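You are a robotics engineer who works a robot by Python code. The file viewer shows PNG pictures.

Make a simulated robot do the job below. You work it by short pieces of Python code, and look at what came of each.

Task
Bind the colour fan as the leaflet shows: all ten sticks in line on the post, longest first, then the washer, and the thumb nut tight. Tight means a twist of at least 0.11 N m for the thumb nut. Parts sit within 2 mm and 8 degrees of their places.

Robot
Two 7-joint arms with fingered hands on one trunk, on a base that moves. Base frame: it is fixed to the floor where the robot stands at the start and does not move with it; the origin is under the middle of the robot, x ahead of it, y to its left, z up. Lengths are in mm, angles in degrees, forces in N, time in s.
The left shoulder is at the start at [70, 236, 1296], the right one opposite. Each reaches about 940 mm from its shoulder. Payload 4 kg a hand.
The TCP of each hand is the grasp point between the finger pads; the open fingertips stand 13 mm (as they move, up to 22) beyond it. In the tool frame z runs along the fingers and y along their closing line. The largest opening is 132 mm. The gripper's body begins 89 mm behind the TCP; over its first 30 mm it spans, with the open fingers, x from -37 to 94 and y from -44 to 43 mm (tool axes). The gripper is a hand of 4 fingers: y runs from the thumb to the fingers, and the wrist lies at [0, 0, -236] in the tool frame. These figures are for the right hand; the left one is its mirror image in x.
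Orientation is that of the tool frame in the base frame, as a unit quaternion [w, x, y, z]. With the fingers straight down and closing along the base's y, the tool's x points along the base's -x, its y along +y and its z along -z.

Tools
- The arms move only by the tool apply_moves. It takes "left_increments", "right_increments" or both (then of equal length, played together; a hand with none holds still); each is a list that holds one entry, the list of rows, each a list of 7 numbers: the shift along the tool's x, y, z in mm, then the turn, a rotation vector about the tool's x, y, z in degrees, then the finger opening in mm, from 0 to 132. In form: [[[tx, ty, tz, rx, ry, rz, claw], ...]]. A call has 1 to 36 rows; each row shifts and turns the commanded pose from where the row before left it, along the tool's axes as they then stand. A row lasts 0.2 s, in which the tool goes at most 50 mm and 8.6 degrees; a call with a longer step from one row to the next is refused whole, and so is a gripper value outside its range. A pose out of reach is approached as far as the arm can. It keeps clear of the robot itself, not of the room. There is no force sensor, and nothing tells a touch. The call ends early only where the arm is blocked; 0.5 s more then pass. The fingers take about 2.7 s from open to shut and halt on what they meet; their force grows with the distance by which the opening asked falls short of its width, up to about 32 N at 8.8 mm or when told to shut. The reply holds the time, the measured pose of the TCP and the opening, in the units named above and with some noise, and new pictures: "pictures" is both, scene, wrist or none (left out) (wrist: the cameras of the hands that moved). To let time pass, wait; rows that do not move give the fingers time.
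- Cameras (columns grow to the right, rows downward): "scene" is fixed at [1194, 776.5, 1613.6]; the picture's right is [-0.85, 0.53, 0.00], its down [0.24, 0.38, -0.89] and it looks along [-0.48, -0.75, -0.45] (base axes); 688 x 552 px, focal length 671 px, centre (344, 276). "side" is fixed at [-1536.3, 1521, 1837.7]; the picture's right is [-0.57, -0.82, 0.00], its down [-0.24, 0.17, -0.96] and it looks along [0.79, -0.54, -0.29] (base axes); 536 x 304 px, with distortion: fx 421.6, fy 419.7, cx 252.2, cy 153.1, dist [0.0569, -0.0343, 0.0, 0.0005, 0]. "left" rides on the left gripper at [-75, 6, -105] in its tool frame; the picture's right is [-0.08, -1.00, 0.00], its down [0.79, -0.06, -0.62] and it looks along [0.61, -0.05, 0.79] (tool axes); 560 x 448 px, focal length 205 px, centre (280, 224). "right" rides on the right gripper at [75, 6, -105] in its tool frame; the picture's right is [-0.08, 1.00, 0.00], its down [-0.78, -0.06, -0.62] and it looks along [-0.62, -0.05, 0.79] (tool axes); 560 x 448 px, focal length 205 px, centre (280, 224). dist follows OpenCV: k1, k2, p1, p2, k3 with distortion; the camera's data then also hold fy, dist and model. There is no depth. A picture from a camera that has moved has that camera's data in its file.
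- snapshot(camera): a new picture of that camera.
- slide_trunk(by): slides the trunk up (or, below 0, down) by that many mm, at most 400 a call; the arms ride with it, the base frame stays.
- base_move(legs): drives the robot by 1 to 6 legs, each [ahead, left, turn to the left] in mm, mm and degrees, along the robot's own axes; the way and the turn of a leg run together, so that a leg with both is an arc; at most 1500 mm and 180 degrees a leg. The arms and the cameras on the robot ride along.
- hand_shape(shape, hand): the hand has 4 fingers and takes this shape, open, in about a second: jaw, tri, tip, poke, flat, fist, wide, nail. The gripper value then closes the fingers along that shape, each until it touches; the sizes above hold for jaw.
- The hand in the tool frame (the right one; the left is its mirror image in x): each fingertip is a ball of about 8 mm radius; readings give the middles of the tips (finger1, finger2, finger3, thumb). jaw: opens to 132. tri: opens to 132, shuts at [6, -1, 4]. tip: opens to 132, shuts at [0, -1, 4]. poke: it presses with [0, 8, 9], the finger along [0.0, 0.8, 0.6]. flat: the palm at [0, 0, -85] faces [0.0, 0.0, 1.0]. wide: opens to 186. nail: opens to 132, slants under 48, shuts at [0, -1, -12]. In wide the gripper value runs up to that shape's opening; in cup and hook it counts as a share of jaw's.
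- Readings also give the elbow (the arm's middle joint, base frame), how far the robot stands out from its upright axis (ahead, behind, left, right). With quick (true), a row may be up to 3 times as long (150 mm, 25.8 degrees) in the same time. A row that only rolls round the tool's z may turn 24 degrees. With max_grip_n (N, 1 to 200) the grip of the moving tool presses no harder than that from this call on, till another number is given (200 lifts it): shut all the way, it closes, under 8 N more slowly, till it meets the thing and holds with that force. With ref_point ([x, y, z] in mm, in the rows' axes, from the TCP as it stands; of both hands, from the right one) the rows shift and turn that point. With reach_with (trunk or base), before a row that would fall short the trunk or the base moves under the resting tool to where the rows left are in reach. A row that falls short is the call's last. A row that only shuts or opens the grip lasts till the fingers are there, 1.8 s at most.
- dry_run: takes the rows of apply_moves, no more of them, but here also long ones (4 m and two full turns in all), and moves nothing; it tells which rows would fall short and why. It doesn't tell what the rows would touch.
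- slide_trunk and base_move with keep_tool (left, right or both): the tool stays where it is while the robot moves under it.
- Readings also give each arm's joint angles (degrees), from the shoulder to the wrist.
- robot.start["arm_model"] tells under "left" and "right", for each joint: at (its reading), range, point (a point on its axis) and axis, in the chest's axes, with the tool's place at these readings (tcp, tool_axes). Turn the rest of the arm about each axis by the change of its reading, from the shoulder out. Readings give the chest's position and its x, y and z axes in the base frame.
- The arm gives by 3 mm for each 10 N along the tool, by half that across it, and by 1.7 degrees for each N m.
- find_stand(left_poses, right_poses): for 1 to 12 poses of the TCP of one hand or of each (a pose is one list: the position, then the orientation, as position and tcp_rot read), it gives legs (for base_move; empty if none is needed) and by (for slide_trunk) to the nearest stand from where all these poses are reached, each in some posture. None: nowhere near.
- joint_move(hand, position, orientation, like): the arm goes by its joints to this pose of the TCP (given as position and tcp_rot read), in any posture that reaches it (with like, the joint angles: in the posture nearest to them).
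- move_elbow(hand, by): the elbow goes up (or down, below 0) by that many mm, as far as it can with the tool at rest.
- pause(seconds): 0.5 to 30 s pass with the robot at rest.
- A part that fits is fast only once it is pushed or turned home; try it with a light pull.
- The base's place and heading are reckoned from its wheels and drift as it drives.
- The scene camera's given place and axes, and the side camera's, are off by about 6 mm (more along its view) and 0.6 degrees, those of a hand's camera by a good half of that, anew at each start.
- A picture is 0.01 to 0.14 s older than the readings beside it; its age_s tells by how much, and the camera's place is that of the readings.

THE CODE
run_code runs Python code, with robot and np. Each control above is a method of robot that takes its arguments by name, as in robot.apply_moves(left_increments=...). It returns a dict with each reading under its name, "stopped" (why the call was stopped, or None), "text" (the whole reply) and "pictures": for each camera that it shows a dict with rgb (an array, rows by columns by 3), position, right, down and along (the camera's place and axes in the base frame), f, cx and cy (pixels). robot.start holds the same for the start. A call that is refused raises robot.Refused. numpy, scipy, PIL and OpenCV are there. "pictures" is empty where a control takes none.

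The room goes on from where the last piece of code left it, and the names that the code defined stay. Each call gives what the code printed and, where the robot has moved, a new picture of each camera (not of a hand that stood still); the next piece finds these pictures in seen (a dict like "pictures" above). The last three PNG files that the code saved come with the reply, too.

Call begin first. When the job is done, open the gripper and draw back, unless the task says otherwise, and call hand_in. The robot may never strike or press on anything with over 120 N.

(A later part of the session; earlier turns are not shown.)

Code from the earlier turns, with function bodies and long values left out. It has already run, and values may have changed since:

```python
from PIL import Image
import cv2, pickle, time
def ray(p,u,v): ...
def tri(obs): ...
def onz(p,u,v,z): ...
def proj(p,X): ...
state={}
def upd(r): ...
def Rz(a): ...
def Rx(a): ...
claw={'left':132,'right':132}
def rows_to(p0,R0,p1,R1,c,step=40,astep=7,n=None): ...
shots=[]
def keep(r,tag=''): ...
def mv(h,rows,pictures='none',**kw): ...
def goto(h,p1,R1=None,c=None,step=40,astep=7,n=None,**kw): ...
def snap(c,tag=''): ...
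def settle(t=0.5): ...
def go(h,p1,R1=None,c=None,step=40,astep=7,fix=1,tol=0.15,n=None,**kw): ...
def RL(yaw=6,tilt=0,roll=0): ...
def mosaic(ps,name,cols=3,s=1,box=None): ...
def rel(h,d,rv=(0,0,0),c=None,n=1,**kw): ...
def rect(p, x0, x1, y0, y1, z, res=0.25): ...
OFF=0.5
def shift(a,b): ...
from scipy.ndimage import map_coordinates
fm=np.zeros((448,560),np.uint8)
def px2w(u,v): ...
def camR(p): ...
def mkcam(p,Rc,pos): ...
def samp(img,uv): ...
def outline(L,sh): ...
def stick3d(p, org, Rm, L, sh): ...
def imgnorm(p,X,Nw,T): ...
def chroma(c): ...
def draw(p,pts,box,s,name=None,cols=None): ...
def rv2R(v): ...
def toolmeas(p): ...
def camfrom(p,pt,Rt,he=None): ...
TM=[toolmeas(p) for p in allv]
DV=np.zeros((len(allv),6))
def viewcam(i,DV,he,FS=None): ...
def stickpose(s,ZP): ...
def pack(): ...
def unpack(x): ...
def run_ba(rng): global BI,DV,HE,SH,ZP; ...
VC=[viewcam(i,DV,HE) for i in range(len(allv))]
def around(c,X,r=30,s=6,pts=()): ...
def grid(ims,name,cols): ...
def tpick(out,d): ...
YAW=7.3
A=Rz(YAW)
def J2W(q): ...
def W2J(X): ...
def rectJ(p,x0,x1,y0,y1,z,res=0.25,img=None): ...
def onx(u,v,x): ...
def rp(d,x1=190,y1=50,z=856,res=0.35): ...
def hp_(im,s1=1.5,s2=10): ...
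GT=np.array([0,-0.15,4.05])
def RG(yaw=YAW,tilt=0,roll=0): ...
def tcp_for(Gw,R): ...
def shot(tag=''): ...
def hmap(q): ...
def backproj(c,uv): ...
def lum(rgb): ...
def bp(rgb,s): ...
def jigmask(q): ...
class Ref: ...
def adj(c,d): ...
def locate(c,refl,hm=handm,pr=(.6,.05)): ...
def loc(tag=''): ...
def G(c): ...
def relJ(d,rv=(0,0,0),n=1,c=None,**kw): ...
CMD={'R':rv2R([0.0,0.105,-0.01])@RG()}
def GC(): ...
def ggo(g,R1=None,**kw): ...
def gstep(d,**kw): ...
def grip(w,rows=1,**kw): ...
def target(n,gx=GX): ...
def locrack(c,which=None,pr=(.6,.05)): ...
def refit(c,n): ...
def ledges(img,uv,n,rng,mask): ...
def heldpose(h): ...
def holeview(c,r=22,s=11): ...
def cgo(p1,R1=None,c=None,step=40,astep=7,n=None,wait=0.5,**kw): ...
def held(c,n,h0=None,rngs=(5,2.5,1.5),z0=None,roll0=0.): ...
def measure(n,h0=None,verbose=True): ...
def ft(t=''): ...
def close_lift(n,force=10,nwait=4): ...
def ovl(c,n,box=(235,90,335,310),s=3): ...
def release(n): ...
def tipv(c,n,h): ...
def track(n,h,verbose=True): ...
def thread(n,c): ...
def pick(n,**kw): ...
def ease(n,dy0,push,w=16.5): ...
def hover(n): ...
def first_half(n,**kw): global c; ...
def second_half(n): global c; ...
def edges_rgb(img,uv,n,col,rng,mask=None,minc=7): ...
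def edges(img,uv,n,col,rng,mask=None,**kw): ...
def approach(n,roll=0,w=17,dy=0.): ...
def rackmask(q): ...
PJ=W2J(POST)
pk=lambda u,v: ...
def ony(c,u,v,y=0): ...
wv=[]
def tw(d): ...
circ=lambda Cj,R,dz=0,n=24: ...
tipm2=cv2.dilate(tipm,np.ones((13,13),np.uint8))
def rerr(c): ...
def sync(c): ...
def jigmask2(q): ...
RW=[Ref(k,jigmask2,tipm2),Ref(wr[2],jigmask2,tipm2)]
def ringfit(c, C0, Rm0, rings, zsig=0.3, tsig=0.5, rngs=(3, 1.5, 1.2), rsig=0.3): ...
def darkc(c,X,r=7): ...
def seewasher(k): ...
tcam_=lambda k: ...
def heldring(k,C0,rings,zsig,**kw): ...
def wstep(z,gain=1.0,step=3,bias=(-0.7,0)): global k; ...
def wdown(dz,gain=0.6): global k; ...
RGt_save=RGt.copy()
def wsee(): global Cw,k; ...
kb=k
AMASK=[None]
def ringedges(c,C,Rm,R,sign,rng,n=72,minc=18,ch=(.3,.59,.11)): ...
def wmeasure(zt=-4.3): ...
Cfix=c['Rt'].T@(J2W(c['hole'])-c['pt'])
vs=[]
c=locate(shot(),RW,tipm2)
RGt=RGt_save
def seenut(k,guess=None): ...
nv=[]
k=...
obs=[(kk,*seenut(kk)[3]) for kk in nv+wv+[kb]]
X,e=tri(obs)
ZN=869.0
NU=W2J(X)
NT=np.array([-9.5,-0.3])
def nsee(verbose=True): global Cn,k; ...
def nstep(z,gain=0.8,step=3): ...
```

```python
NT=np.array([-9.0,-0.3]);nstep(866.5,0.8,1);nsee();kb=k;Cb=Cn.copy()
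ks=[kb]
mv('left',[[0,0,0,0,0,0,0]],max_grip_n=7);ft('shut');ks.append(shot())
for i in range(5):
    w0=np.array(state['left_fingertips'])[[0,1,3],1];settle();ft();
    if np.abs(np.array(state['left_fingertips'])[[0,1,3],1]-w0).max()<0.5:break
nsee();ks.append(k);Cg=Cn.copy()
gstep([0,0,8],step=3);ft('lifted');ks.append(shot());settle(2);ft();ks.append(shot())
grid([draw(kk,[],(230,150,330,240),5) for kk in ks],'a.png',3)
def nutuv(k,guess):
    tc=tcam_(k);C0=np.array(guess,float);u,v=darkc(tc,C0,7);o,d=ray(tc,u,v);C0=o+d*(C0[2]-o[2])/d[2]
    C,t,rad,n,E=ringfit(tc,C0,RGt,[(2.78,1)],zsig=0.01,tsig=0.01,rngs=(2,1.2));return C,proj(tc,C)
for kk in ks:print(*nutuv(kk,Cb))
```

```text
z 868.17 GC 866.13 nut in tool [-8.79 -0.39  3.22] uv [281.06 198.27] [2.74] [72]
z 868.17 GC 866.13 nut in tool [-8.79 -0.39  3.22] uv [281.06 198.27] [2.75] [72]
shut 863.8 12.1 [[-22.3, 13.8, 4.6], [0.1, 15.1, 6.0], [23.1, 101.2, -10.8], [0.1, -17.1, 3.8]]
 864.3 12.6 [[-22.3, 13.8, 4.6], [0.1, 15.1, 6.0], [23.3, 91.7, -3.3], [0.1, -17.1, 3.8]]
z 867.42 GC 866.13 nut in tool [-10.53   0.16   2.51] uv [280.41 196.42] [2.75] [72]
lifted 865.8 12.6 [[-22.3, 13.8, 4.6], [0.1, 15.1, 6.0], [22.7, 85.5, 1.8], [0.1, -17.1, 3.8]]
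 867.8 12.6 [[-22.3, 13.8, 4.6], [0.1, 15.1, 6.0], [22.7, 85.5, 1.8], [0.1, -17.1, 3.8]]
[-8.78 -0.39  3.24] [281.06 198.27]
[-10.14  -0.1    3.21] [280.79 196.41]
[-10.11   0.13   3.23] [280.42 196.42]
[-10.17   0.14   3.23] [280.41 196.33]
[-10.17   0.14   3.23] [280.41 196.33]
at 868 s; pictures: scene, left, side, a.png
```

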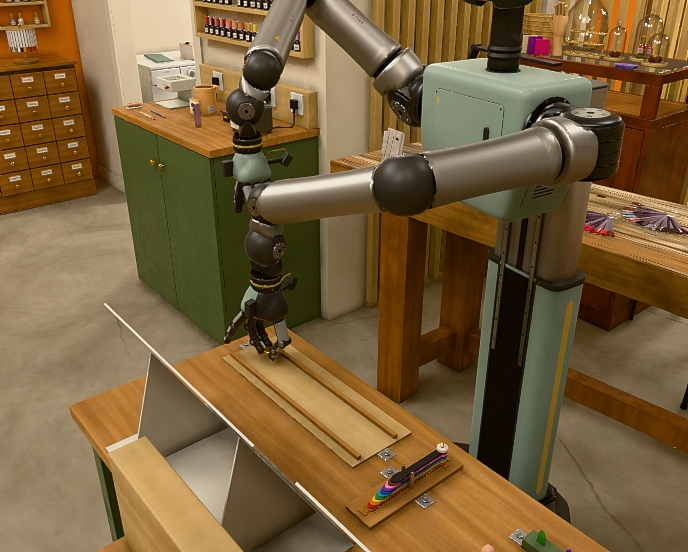

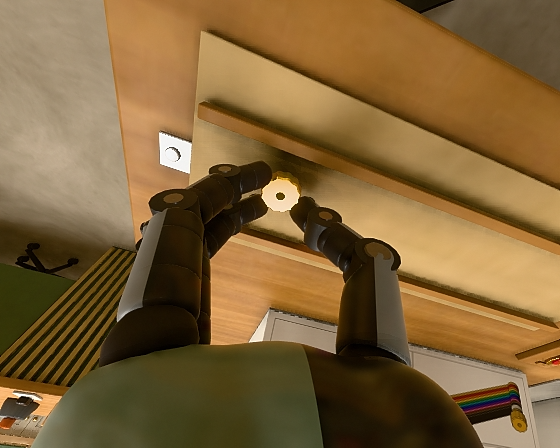

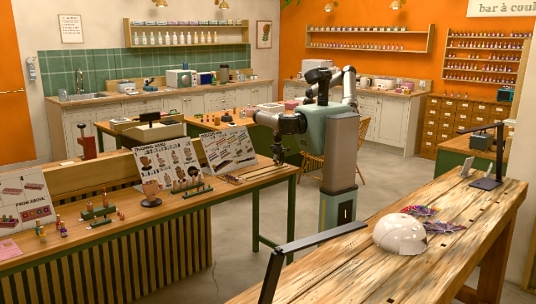

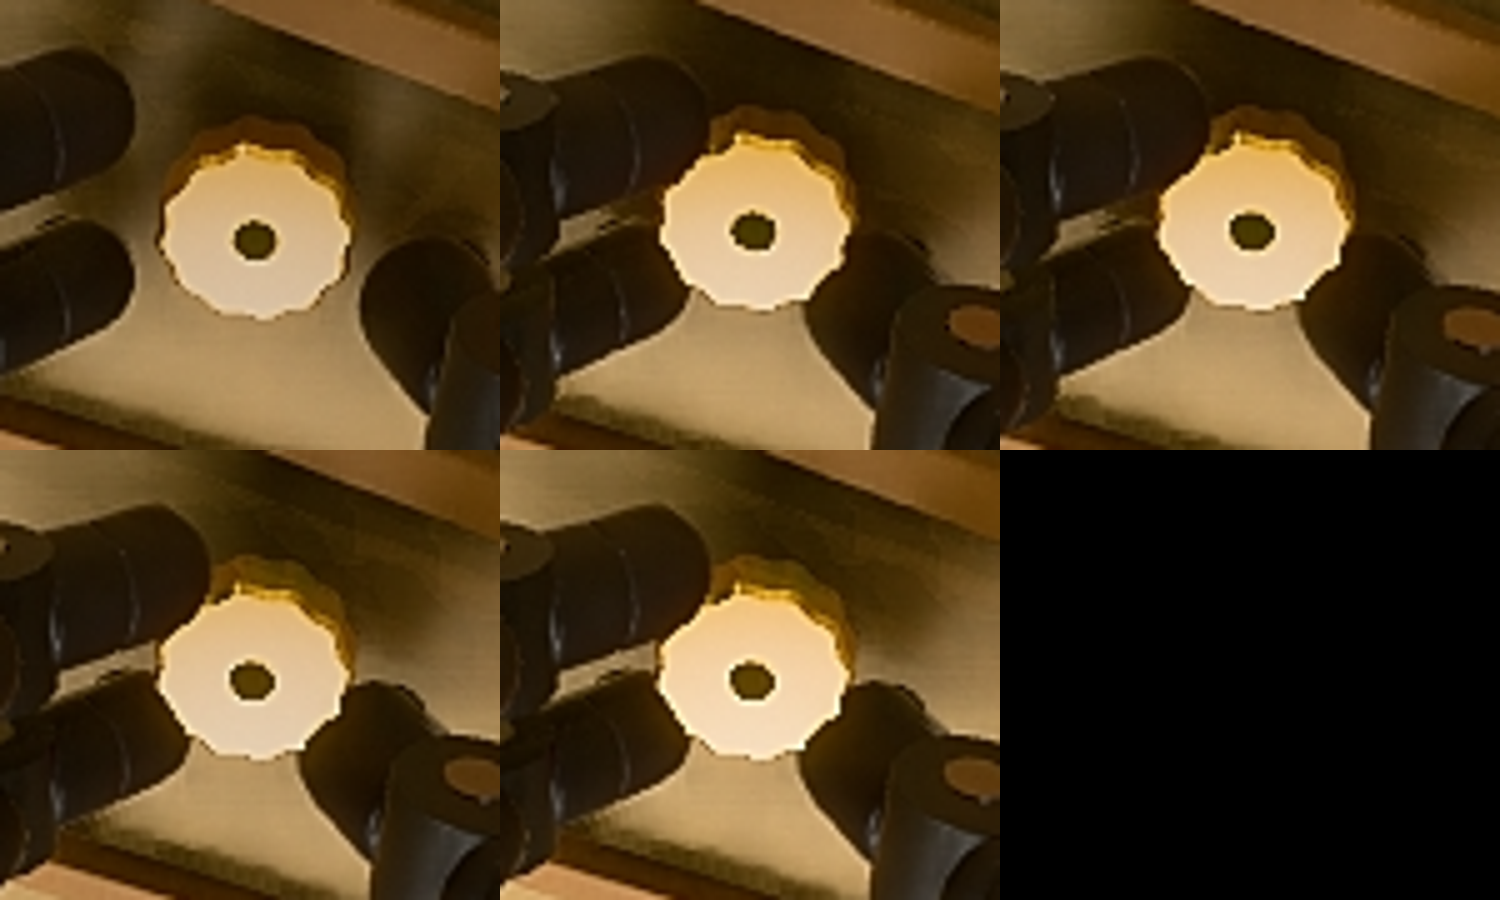

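```python
trim=np.zeros((448,560),np.uint8)
cv2.fillPoly(trim,[np.array([(30,448),(85,345),(92,225),(120,186),(165,180),(200,154),(280,148),(308,165),(318,188),(350,204),(368,232),(420,240),(432,270),(428,365),(495,448)])],1)
def jigmask3(q):
    x,y=q[:,0],q[:,1]
    m=(x>-62)&(x<205)&(y>-100)&(y<130)
    m&=~((np.abs(y)<23)&(x>-19)&(x<172))
    m&=~((y<-88)&(x>6)&(x<135))
    m&=~((y<-93)&(x>-13))
    return m
for i in range(10,18):
    VC[i]['pt']=TM[i][0]+DV[i,:3];VC[i]['Rt']=rv2R(DV[i,3:])@TM[i][1]
RA=[Ref(VC[i],jigmask3,fm) for i in (11,12,14,15,16,17)]
ZTN=2.35;HN=14.
def nmeasure(refl=None,verbose=True,guess=(-10.65,0.15)):
    c=locate(shot(),refl or RW,trim);C,uv=nutuv(c,[guess[0],guess[1],ZTN])
    c['top']=W2J(c['pt']+c['Rt']@C);ax=(c['Rt']@RGt[:,2])@A;c['hole']=c['top']-HN*ax;c['uv']=uv;c['C']=C
    if verbose:print('bottom-post',c['hole']-PJ,'C',C,'uv',uv,'ncc',round(c['ncc'],2),'G',G(c),'G-GC',G(c)-GC(),'rerr',rerr(c))
    return c
gstep([0,0,935-GC()[2]],step=8)
ggo([30,-100,935],RG(),step=18);k=shot();print(G(k)-GC(),rerr(k));sync(k)
ggo([10.7,0,930],RG(),step=12);c=nmeasure();e=c['hole']-PJ
gstep([-e[0],-e[1],8-e[2]],step=3);c=nmeasure();v1=holeview(c,34,7);e=c['hole']-PJ
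gstep([-0.7*e[0],-0.7*e[1],3-e[2]],step=1.5);c=nmeasure()
o=locate(c,RA,trim);print(o['d'],o['ncc'])
grid([v1,holeview(c,34,7)],'a.png',2)
```

```text
[-0.53 -3.04 -1.95] [-0.35  0.23 -0.32]
bottom-post [ 0.03  1.71 18.77] C [-11.01   0.11   2.35] uv [280.55 195.9 ] ncc 0.84 G [ 11.13   1.67 931.3 ] G-GC [0.43 1.67 1.3 ] rerr [ 0.16 -0.02  0.15]
bottom-post [ 1.77 -0.31  7.97] C [-11.01   0.11   2.35] uv [280.56 195.9 ] ncc 0.85 G [ 12.86  -0.37 920.51] G-GC [2.2  1.34 1.28] rerr [ 0.2  -0.05  0.12]
bottom-post [-0.71 -0.98  3.41] C [-11.01   0.11   2.35] uv [280.56 195.9 ] ncc 0.82 G [ 10.39  -1.03 915.94] G-GC [0.96 0.47 1.69] rerr [ 0.13 -0.04  0.16]
[ 0.09  0.09 -0.02  0.    0.   -0.  ] 0.6239655057367937
at 882 s; pictures: scene, left, side, a.png
```

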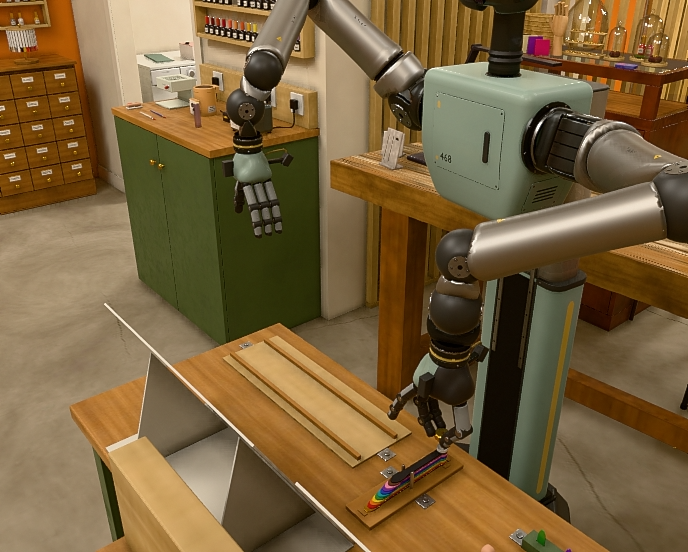

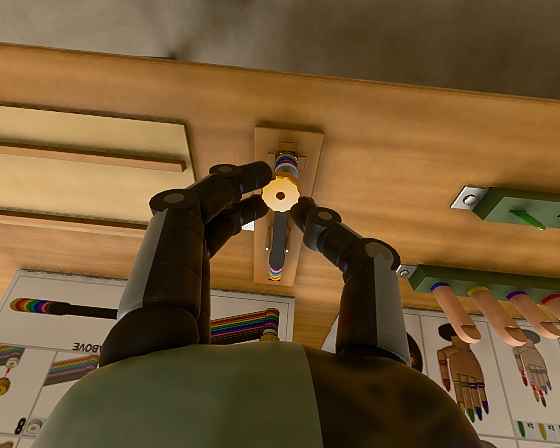

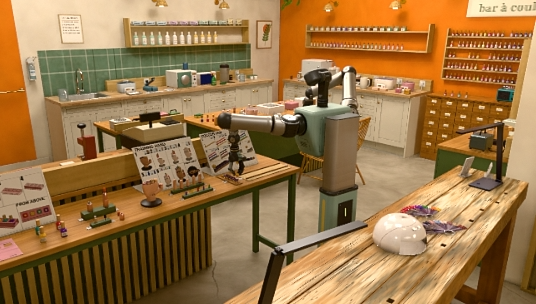

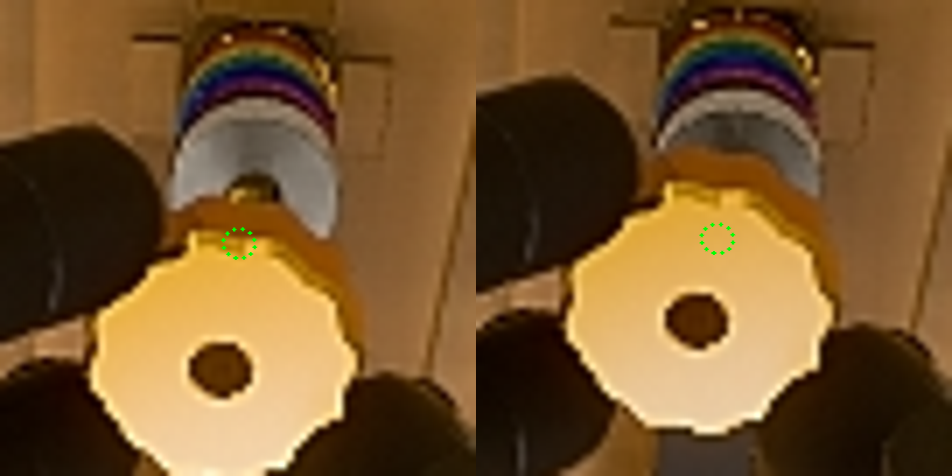

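```python
for i in range(4):
    e=c['hole']-PJ
    if np.hypot(e[0],e[1])<0.4:break
    gstep([-0.6*e[0],-0.6*e[1],0]);c=nmeasure()
vs=[]
for i in range(6):
    e=c['hole']-PJ
    gstep([-0.5*e[0],-0.5*e[1],-1.2]);c=nmeasure();vs.append(holeview(c,34,4))
    if np.linalg.norm(c['uv']-[280.56,195.9])>1.0:break
grid(vs,'a.png',6)
```

```text
bottom-post [ 0.24 -0.62  3.1 ] C [-11.01   0.1    2.35] uv [280.57 195.89] ncc 0.85 G [ 11.34  -0.68 915.65] G-GC [1.48 0.23 1.39] rerr [ 0.22 -0.06  0.19]
bottom-post [ 0.22 -0.66  3.09] C [-11.01   0.11   2.35] uv [280.56 195.9 ] ncc 0.85 G [ 11.31  -0.72 915.63] G-GC [ 1.6  -0.18  1.37] rerr [ 0.22 -0.06  0.18]
bottom-post [-0.22  1.13  3.17] C [-11.01   0.11   2.35] uv [280.56 195.89] ncc 0.83 G [ 10.88   1.09 915.71] G-GC [1.3  1.23 1.45] rerr [ 0.16 -0.05  0.19]
bottom-post [-0.06 -0.28  3.05] C [-11.01   0.11   2.35] uv [280.56 195.9 ] ncc 0.84 G [ 11.04  -0.33 915.58] G-GC [1.33 0.49 1.33] rerr [ 0.19 -0.04  0.17]
bottom-post [-0.63  0.17  2.48] C [-11.01   0.11   2.35] uv [280.56 195.9 ] ncc 0.83 G [ 10.47   0.12 915.02] G-GC [0.73 0.81 1.96] rerr [ 0.19 -0.03  0.23]
bottom-post [-0.    0.41  0.28] C [-11.01   0.1    2.35] uv [280.57 195.9 ] ncc 0.85 G [ 11.08   0.34 912.82] G-GC [1.02 1.11 0.97] rerr [ 0.21 -0.12  0.14]
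bottom-post [-0.21 -0.71 -0.57] C [-10.88   0.11   2.35] uv [280.54 196.07] ncc 0.84 G [ 10.75  -0.76 911.98] G-GC [0.69 0.21 1.32] rerr [ 0.19 -0.11  0.18]
bottom-post [ 0.02 -0.8  -1.8 ] C [-10.93   0.     2.34] uv [280.72 196.02] ncc 0.85 G [ 11.03  -0.96 910.75] G-GC [ 0.87 -0.34  1.29] rerr [ 0.23 -0.1   0.17]
bottom-post [-0.33 -0.58 -2.87] C [-10.94   0.     2.34] uv [280.72 196.02] ncc 0.84 G [ 10.67  -0.75 909.68] G-GC [ 0.52 -0.53  1.42] rerr [ 0.26 -0.12  0.19]
bottom-post [-0.05  0.42 -3.98] C [-10.92   0.01   2.34] uv [280.71 196.03] ncc 0.86 G [ 10.94   0.26 908.58] G-GC [0.62 0.19 1.52] rerr [ 0.27 -0.14  0.23]
at 892 s; pictures: scene, left, side, a.png
```

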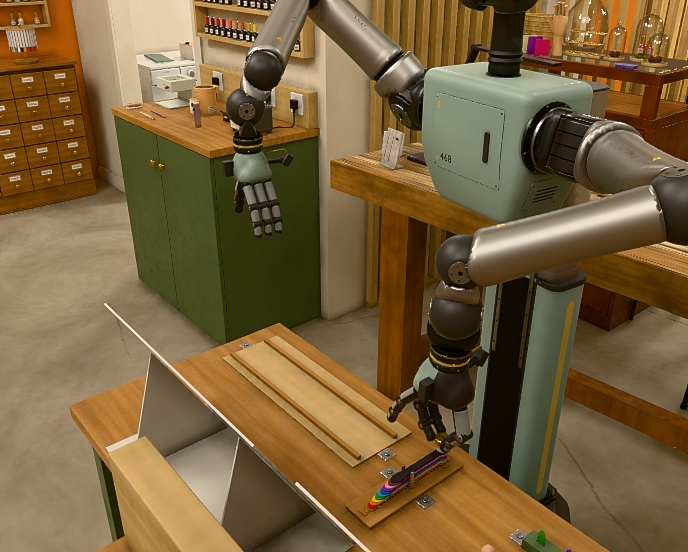

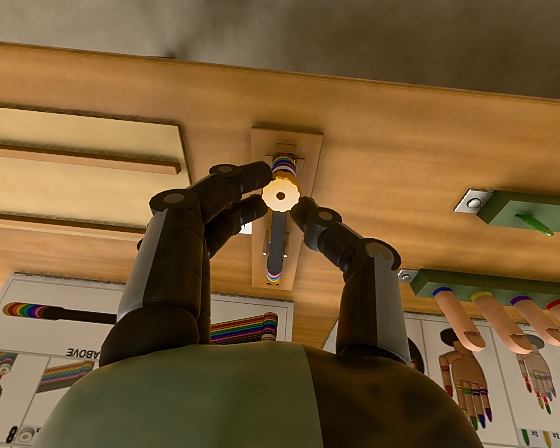

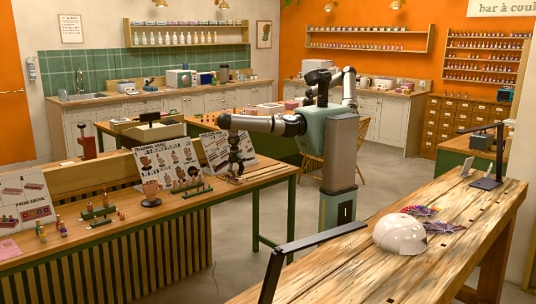

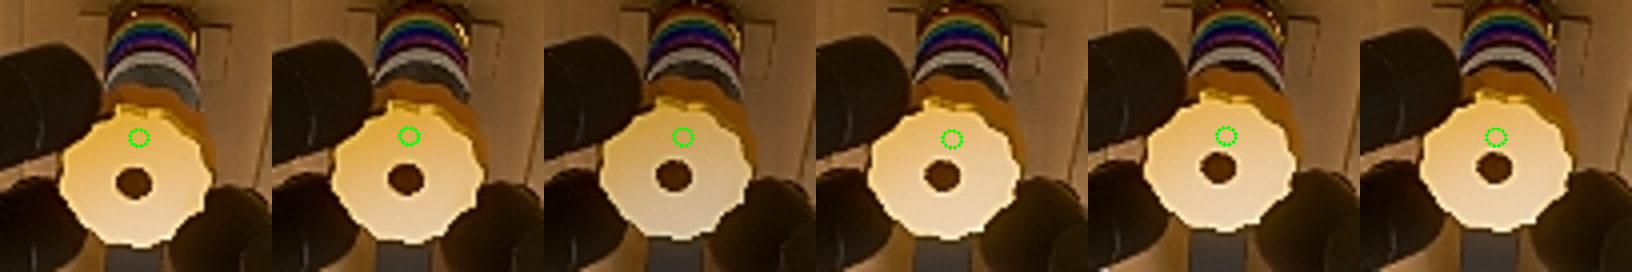

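```python
vs=[]
for i in range(8):
    e=c['hole']-PJ;z0=e[2]
    gstep([-0.4*e[0],-0.4*e[1],-1.0]);c=nmeasure();vs.append(holeview(c,34,4))
    if np.linalg.norm(c['uv']-[280.7,196.0])>1.0 or (G(c)-GC())[2]>2.6:break
grid(vs,'a.png',6)
```

```text
bottom-post [-0.03  0.43 -4.59] C [-10.92   0.01   2.34] uv [280.71 196.03] ncc 0.85 G [ 10.98   0.27 907.96] G-GC [0.64 0.37 1.9 ] rerr [ 0.25 -0.08  0.2 ]
bottom-post [-0.48  0.87 -5.22] C [-10.96   0.02   2.34] uv [280.69 195.98] ncc 0.84 G [ 10.56   0.73 907.32] G-GC [0.21 1.   2.26] rerr [ 0.25 -0.07  0.22]
bottom-post [ 0.1   0.34 -6.62] C [-10.96   0.02   2.34] uv [280.69 195.97] ncc 0.86 G [ 11.14   0.19 905.92] G-GC [0.6  0.81 1.87] rerr [ 0.26 -0.1   0.19]
bottom-post [ 0.    0.56 -7.84] C [-10.87  -0.11   2.34] uv [280.89 196.12] ncc 0.85 G [ 10.96   0.3  904.7 ] G-GC [0.46 1.05 1.64] rerr [ 0.18 -0.08  0.2 ]
bottom-post [ 0.76  0.5  -8.76] C [-10.62  -0.46   2.35] uv [281.41 196.5 ] ncc 0.85 G [ 11.46  -0.13 903.82] G-GC [0.96 0.84 1.76] rerr [ 0.2  -0.07  0.11]
bottom-post [ 1.02  0.09 -9.21] C [-10.61  -0.33   2.36] uv [281.21 196.5 ] ncc 0.86 G [ 11.73  -0.42 903.36] G-GC [1.53 0.76 2.3 ] rerr [0.2 0.  0.1]
bottom-post [ 1.14  0.19 -9.61] C [-10.42  -0.41   2.36] uv [281.3  196.76] ncc 0.86 G [ 11.64  -0.39 902.97] G-GC [1.85 0.82 2.92] rerr [ 0.18 -0.08  0.11]
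at 899 s; pictures: scene, left, side, a.png
```

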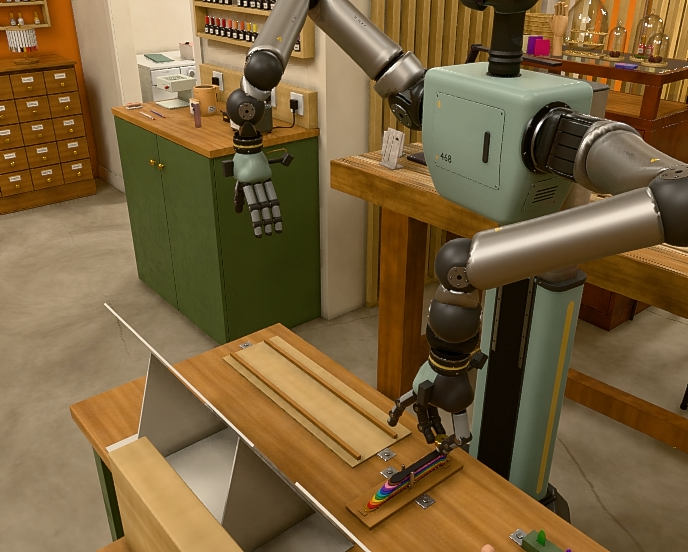

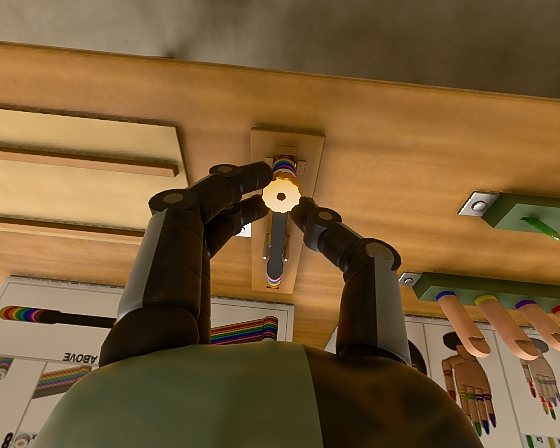

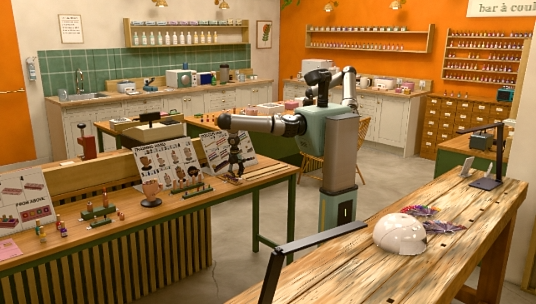

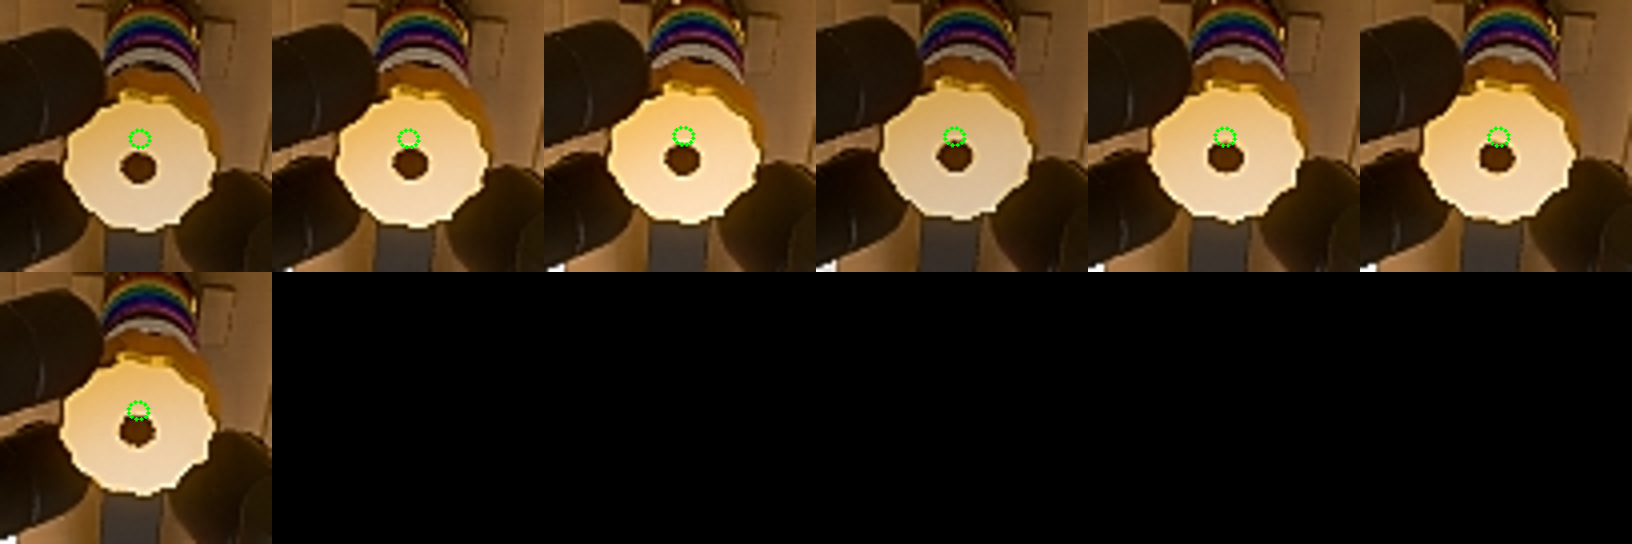

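```python
def turn(deg,Ct,dz=0,dxy=(0,0),astep=6,wait=0.5,c=None,**kw):
    n=max(1,int(np.ceil(abs(deg)/astep)));p0,R0=CMD['p'],CMD['R'];ctr=p0+R0@Ct;rows=[];p,R=p0,R0
    sh=A@np.array([dxy[0],dxy[1],dz])
    for i in range(1,n+1):
        Rn=Rz(deg*i/n)@R0;pn=ctr+sh*i/n-Rn@Ct
        rows+=rows_to(p,R,pn,Rn,claw['left'] if c is None else c,n=1);p,R=pn,Rn
    r=mv('left',rows,**kw);CMD['p'],CMD['R']=p,R
    if r.get('stopped'):raise RuntimeError(r['text'])
    if wait:settle(wait)
    return r
def lobes(c,C):
    tc=tcam_(c);a=np.radians(np.arange(0,360,2.));D=np.c_[np.cos(a),np.sin(a)]@RGt[:,:2].T
    g=c['rgb'].astype(np.float32).mean(-1);g=np.log(g+10)
    def ring(r):
        uv=proj(tc,C+r*D);return map_coordinates(g,[uv[:,1]-OFF,uv[:,0]-OFF],order=1)
    v=ring(11.3)+ring(11.7)-2*ring(9.5);z=(v*np.exp(-12j*a)).mean()
    return -np.degrees(np.angle(z))/12,abs(z)
def hyaw(c):
    x=c['Rt'][:,0]@A;return np.degrees(np.arctan2(x[1],x[0]))
def nstate(guess=None):
    global c
    k=shot();yaw=hyaw(k);c=locate(k,RW if abs(yaw)<25 else RA+RW[:1],trim)
    C,uv=nutuv(c,c0guess if guess is None else guess);c['C']=C;c['uv']=uv
    o,d=ray(c,*uv);oj=W2J(o);dj=d@A
    # where the bore's ray passes the post's axis
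    t=-((oj[:2]-PJ[:2])@dj[:2])/(dj[:2]@dj[:2]);q=oj+t*dj
    c['top']=W2J(c['pt']+c['Rt']@C);c['lob']=lobes(c,C)
    print('yaw %.2f (cmd err %.2f)'%(hyaw(c),rerr(c)[2]),'top-post',c['top']-PJ,'ray z %.2f miss %.2f'%(q[2],np.linalg.norm(q[:2]-PJ[:2])),'uv',uv,'lobe %.1f (%.2f)'%c['lob'],'ncc %.2f'%c['ncc'],'G-GC',G(c)-GC(),'j7',state['left_joint angles'][6])
    return c
c0guess=np.array([-10.9,-0.1,2.35]);c=nstate();vs=[holeview(c,34,4)]
Ct=np.array([-10.9,-0.1,2.35])
for i in range(3):
    e=c['top']-PJ
    turn(-30,Ct,dxy=-0.5*e[:2],dz=-0.05);c=nstate();vs.append(holeview(c,34,4))
grid(vs,'a.png',4)
```

```text
yaw 0.11 (cmd err 0.11) top-post [1.11 0.14 4.39] ray z 906.49 miss 0.15 uv [281.29 196.75] lobe 9.8 (0.30) ncc 0.86 G-GC [1.85 0.82 2.92] j7 54.6
yaw -29.98 (cmd err 0.02) top-post [-0.04 -0.49  5.18] ray z 905.79 miss 0.45 uv [281.12 196.63] lobe 10.9 (0.26) ncc 0.55 G-GC [1.31 0.56 3.71] j7 25.6
yaw -59.64 (cmd err 0.36) top-post [ 1.13 -1.09  4.04] ray z 906.85 miss 0.45 uv [280.95 196.32] lobe 11.4 (0.33) ncc 0.60 G-GC [ 2.79 -0.16  2.55] j7 -2.8
yaw -90.01 (cmd err -0.02) top-post [ 0.45 -1.1   4.05] ray z 906.17 miss 0.46 uv [281.06 196.36] lobe 11.1 (0.24) ncc 0.57 G-GC [ 2.63 -0.66  2.66] j7 -30.8
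at 904 s; pictures: scene, left, side, a.png
```

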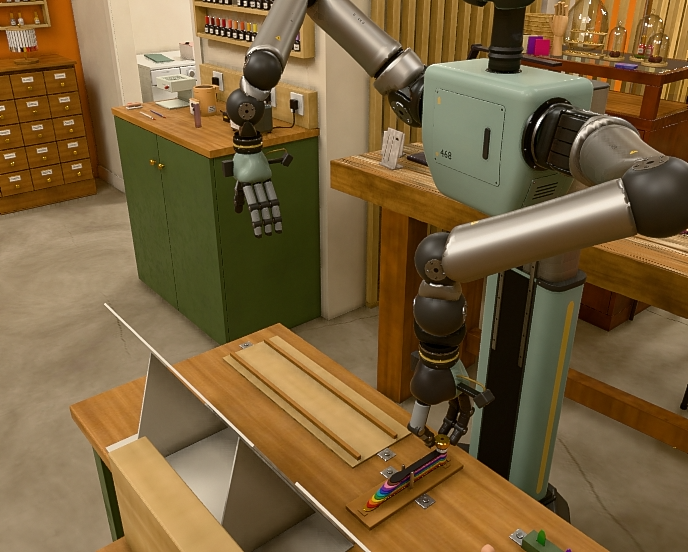

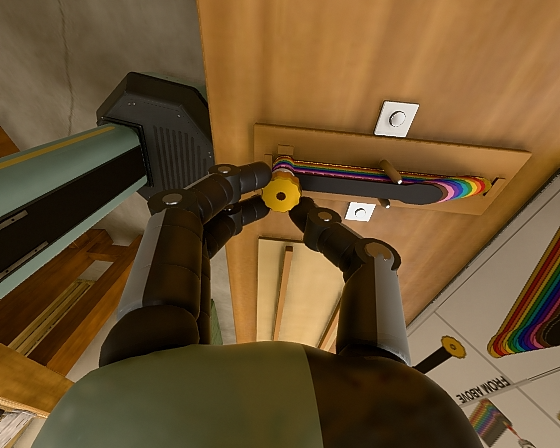

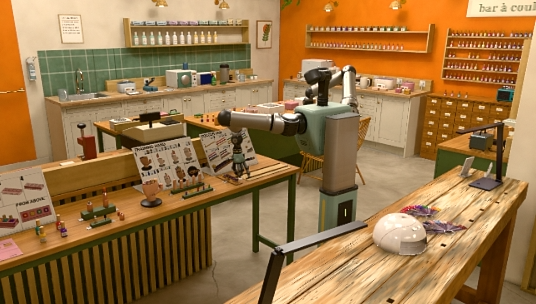

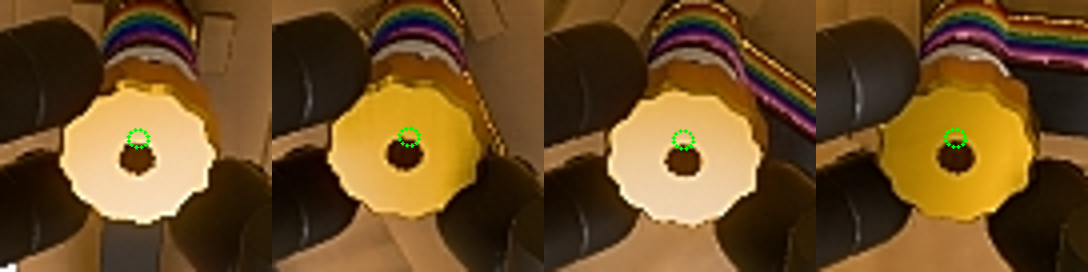

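```python
vs=[]
for i in range(4):
    e=c['top']-PJ;l0=c['lob'][0]
    turn(-25,Ct,dxy=-0.4*e[:2],dz=-0.05);c=nstate();vs.append(holeview(c,34,4))
    if abs((c['lob'][0]-l0+15)%30-15)>2.5:break
grid(vs,'a.png',4)
```

```text
yaw -114.98 (cmd err 0.02) top-post [ 0.12 -0.97  3.6 ] ray z 905.24 miss 0.53 uv [281.05 196.54] lobe 9.6 (0.07) ncc 0.68 G-GC [ 2.63 -0.83  2.2 ] j7 -53.6
yaw -139.75 (cmd err 0.25) top-post [-0.44 -0.51  3.81] ray z 905.20 miss 0.12 uv [281.28 196.08] lobe 6.4 (0.06) ncc 0.74 G-GC [ 1.99 -0.94  2.5 ] j7 -77.4
at 908 s; pictures: scene, left, side, a.png
```

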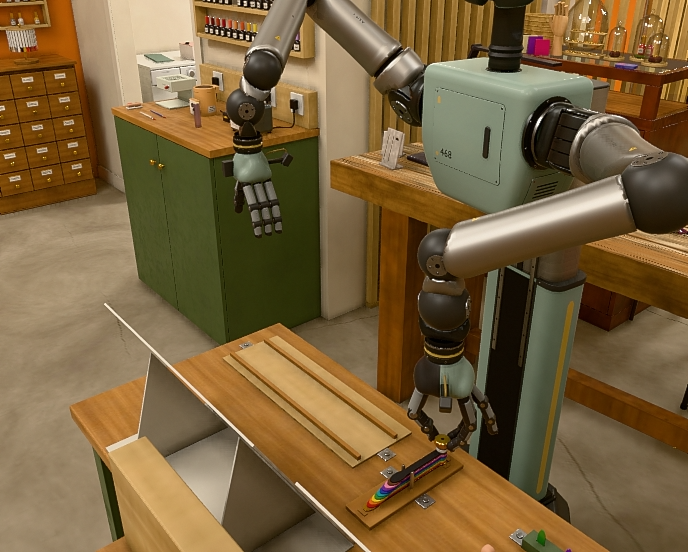

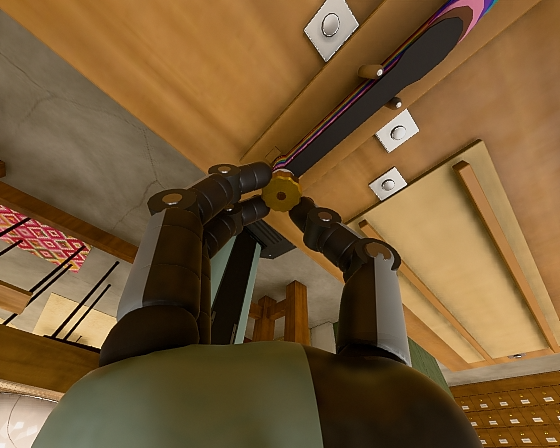

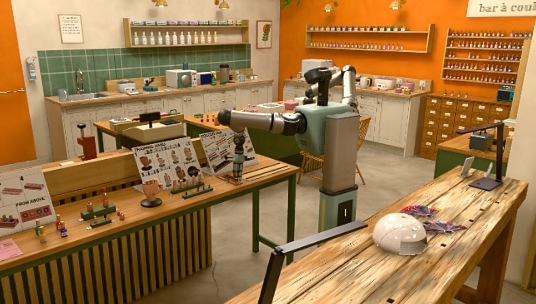

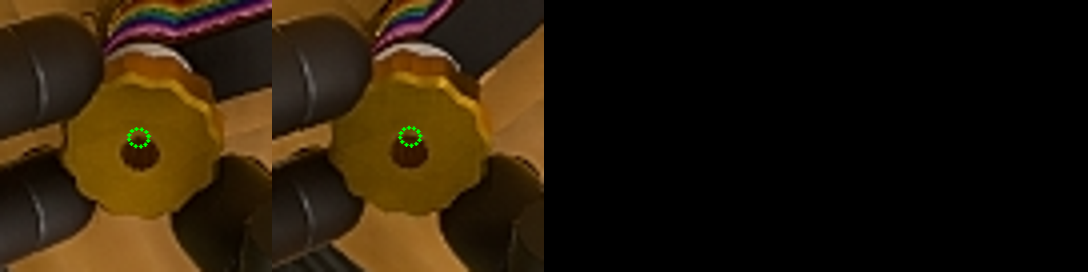

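```python
def nutrect(k,C,r=16,res=0.08):
    tc=tcam_(k);s=np.arange(-r,r,res);Xg,Yg=np.meshgrid(s,s,indexing='ij')
    uv=proj(tc,C+Xg[...,None]*RGt[:,0]+Yg[...,None]*RGt[:,1]).astype(np.float32)
    im=cv2.remap(k['rgb'],uv[...,0]-OFF,uv[...,1]-OFF,cv2.INTER_CUBIC);im=(255*np.clip(im/np.percentile(im,99),0,1)**0.8).astype(np.uint8)
    n=len(s)//2
    for a in np.radians(np.arange(10,370,30)):
        cv2.line(im,(int(n+np.sin(a)*13/res),int(n+np.cos(a)*13/res)),(int(n+np.sin(a)*15/res),int(n+np.cos(a)*15/res)),(0,255,0),1)
    return im
grid([nutrect(p,nutuv(p,c0guess)[0]) for p in shots[-6:]],'a.png',3)
```

```text
at 908 s; pictures: a.png
```

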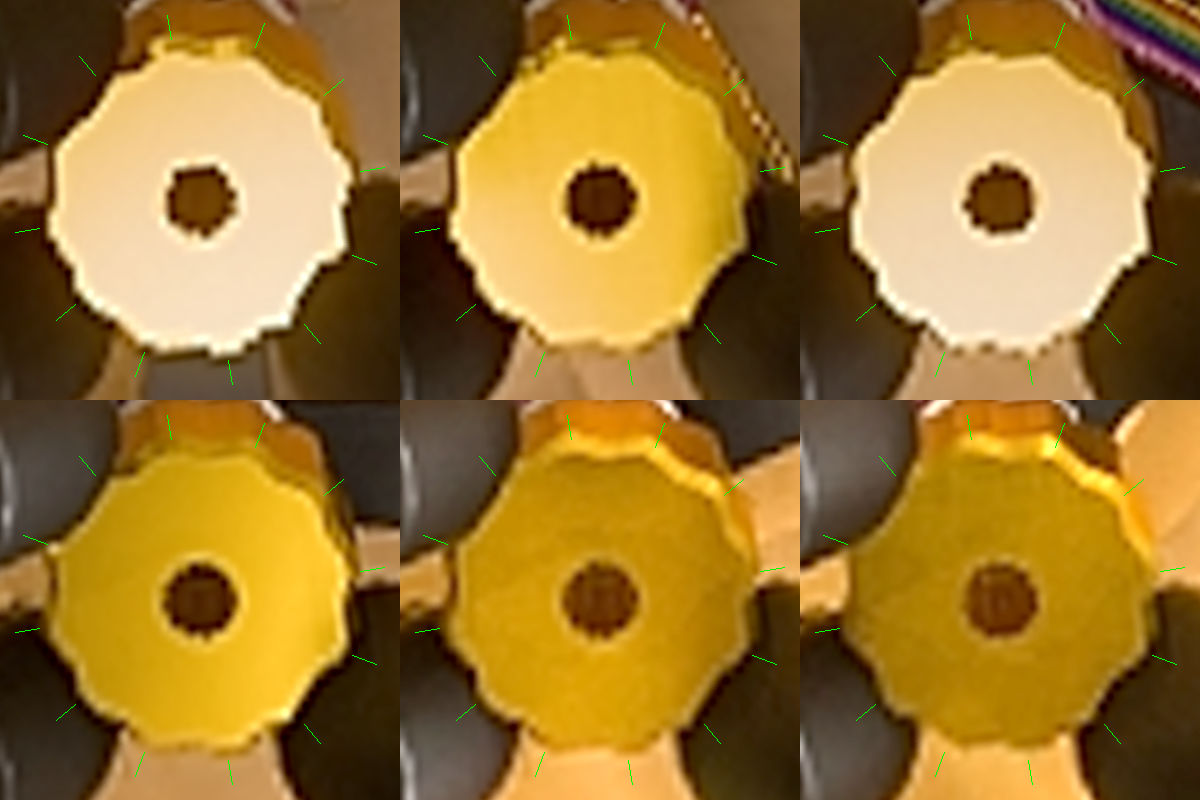

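```python
vs=[]
for i in range(3):
    e=c['top']-PJ
    turn(-25,Ct,dxy=-0.4*e[:2],dz=-0.05);c=nstate();vs.append(nutrect(c,c['C']))
grip(34,3,max_grip_n=10);ft();c=nstate();vs.append(nutrect(c,c['C']))
gstep([0,0,14],step=5)
turn(125,Ct,astep=8)
k=locate(shot(),RA+RW[:1],trim);print(hyaw(k),rerr(k),G(k)-GC())
grid(vs,'a.png',4);draw(k,[],(200,120,400,260),6,'b.png');
```

```text
yaw -165.07 (cmd err -0.07) top-post [-1.02  0.83  3.55] ray z 905.16 miss 1.05 uv [281.27 196.33] lobe 7.3 (0.02) ncc 0.71 G-GC [1.44 0.35 2.31] j7 -102.3
yaw 170.26 (cmd err 0.26) top-post [-1.17  0.53  3.4 ] ray z 905.78 miss 0.28 uv [281.02 196.4 ] lobe 9.3 (0.15) ncc 0.63 G-GC [1.01 0.1  2.19] j7 -127.4
yaw 145.40 (cmd err 0.40) top-post [-1.13  1.18  3.1 ] ray z 906.02 miss 0.28 uv [280.93 197.08] lobe 3.5 (0.04) ncc 0.58 G-GC [0.95 0.54 2.01] j7 -153.5
 915.7 33.9 [[-22.9, 24.8, 5.1], [0.4, 25.1, 5.3], [24.1, 102.0, -11.2], [0.2, -27.6, 4.4]]
yaw 145.46 (cmd err 0.46) top-post [-1.11  1.45  1.6 ] ray z 904.71 miss 0.51 uv [280.13 198.65] lobe -1.2 (0.02) ncc 0.58 G-GC [ 1.72 -0.22  0.49] j7 -153.4
-89.86298186140083 [ 0.31 -0.03  0.14] [1.47 0.95 0.34]
at 921 s; pictures: scene, left, side, a.png, b.png
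```

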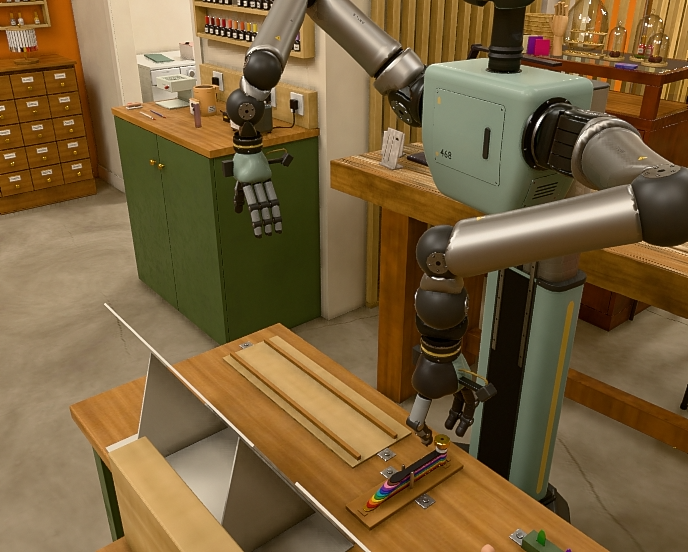

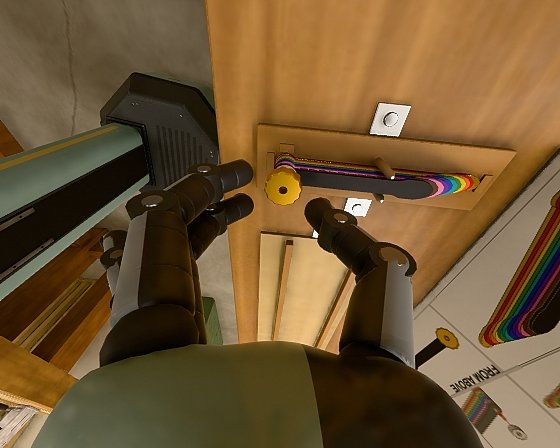

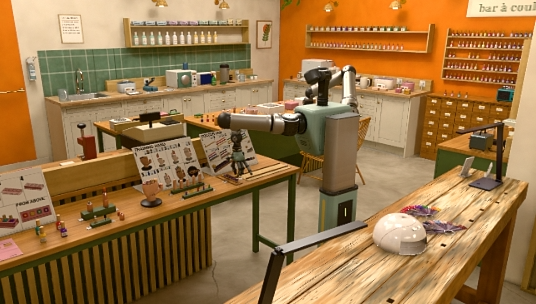

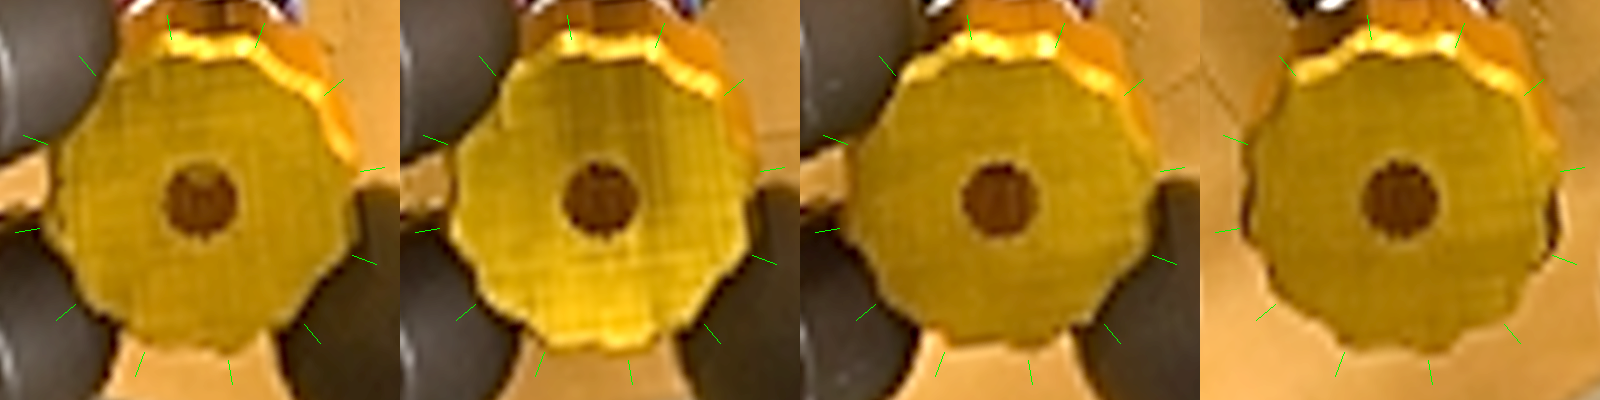

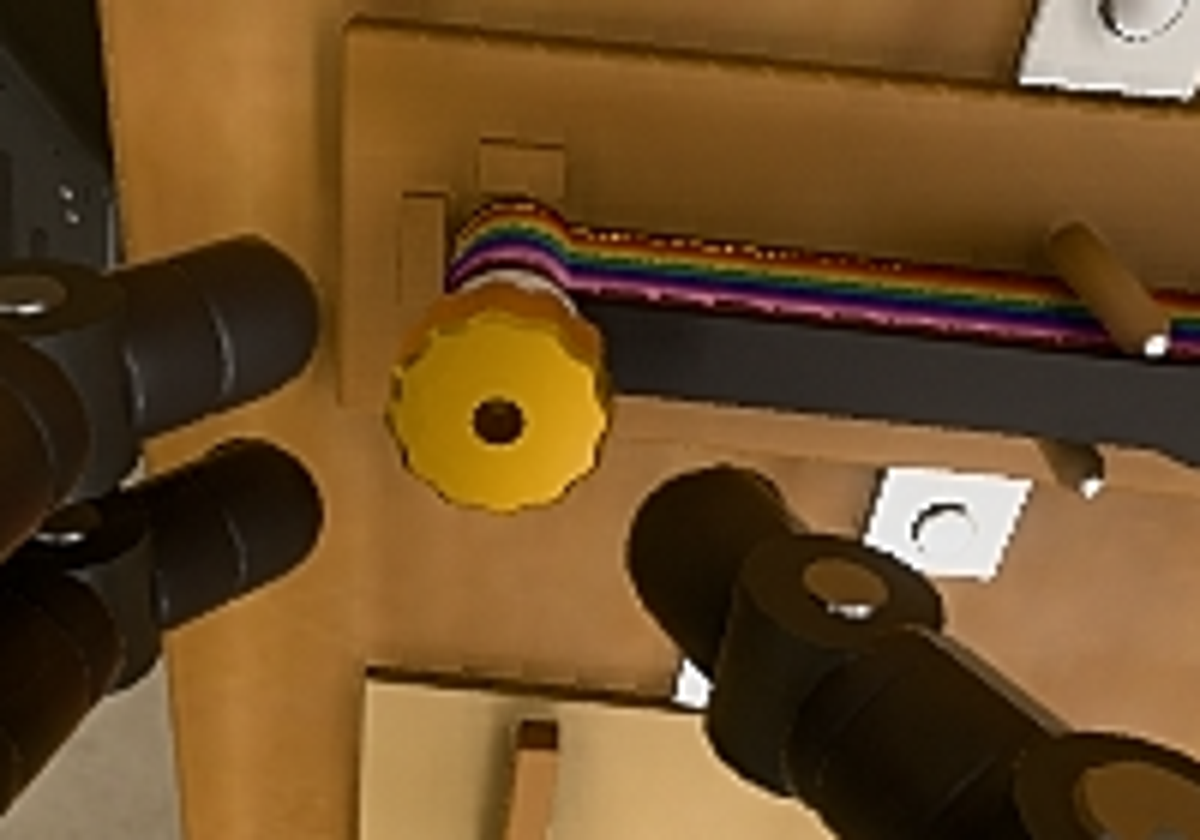

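```python
sync(k);gstep([0,0,30],step=10);ggo([30,0,950],RG(),astep=8)
Rlow=RL(YAW,-65)
d=robot.dry_run(left_increments=[rows_to(CMD['p'],CMD['R'],tcp_for(J2W([62,0,930]),Rlow),Rlow,34)]);print(d['text'])
def lowview():
    if GC()[2]<945:gstep([0,0,948-GC()[2]],step=10)
    ggo([55,0,950],Rlow,step=20);ggo([62,0,927],step=8);k=shot('low');print(W2J(k['position']),state['left_joint angles'],rerr(k))
    return k
if 'every row is in reach' in d['text']:
    kl=lowview()
    im=around(kl,J2W([0,0,885]),75,8,[J2W(np.array([[PJ[0],PJ[1]+16,z] for z in range(860,911,5)]))])[0];Image.fromarray(im[::-1,::-1]).save('a.png')
```

```text
every row is in reach
left fingertips at the last pose, as now bent (base frame): [[678.0, 138.0, 910.0], [688.0, 139.0, 931.0], [692.0, 62.0, 959.0], [680.0, 190.0, 931.0]]
[-73.79  -5.48 905.43] [54.6, 73.0, -120.7, 128.1, 64.8, -47.1, -37.7] [-0.08 -0.29  0.02]
at 931 s; pictures: scene, left, side, a.png
```

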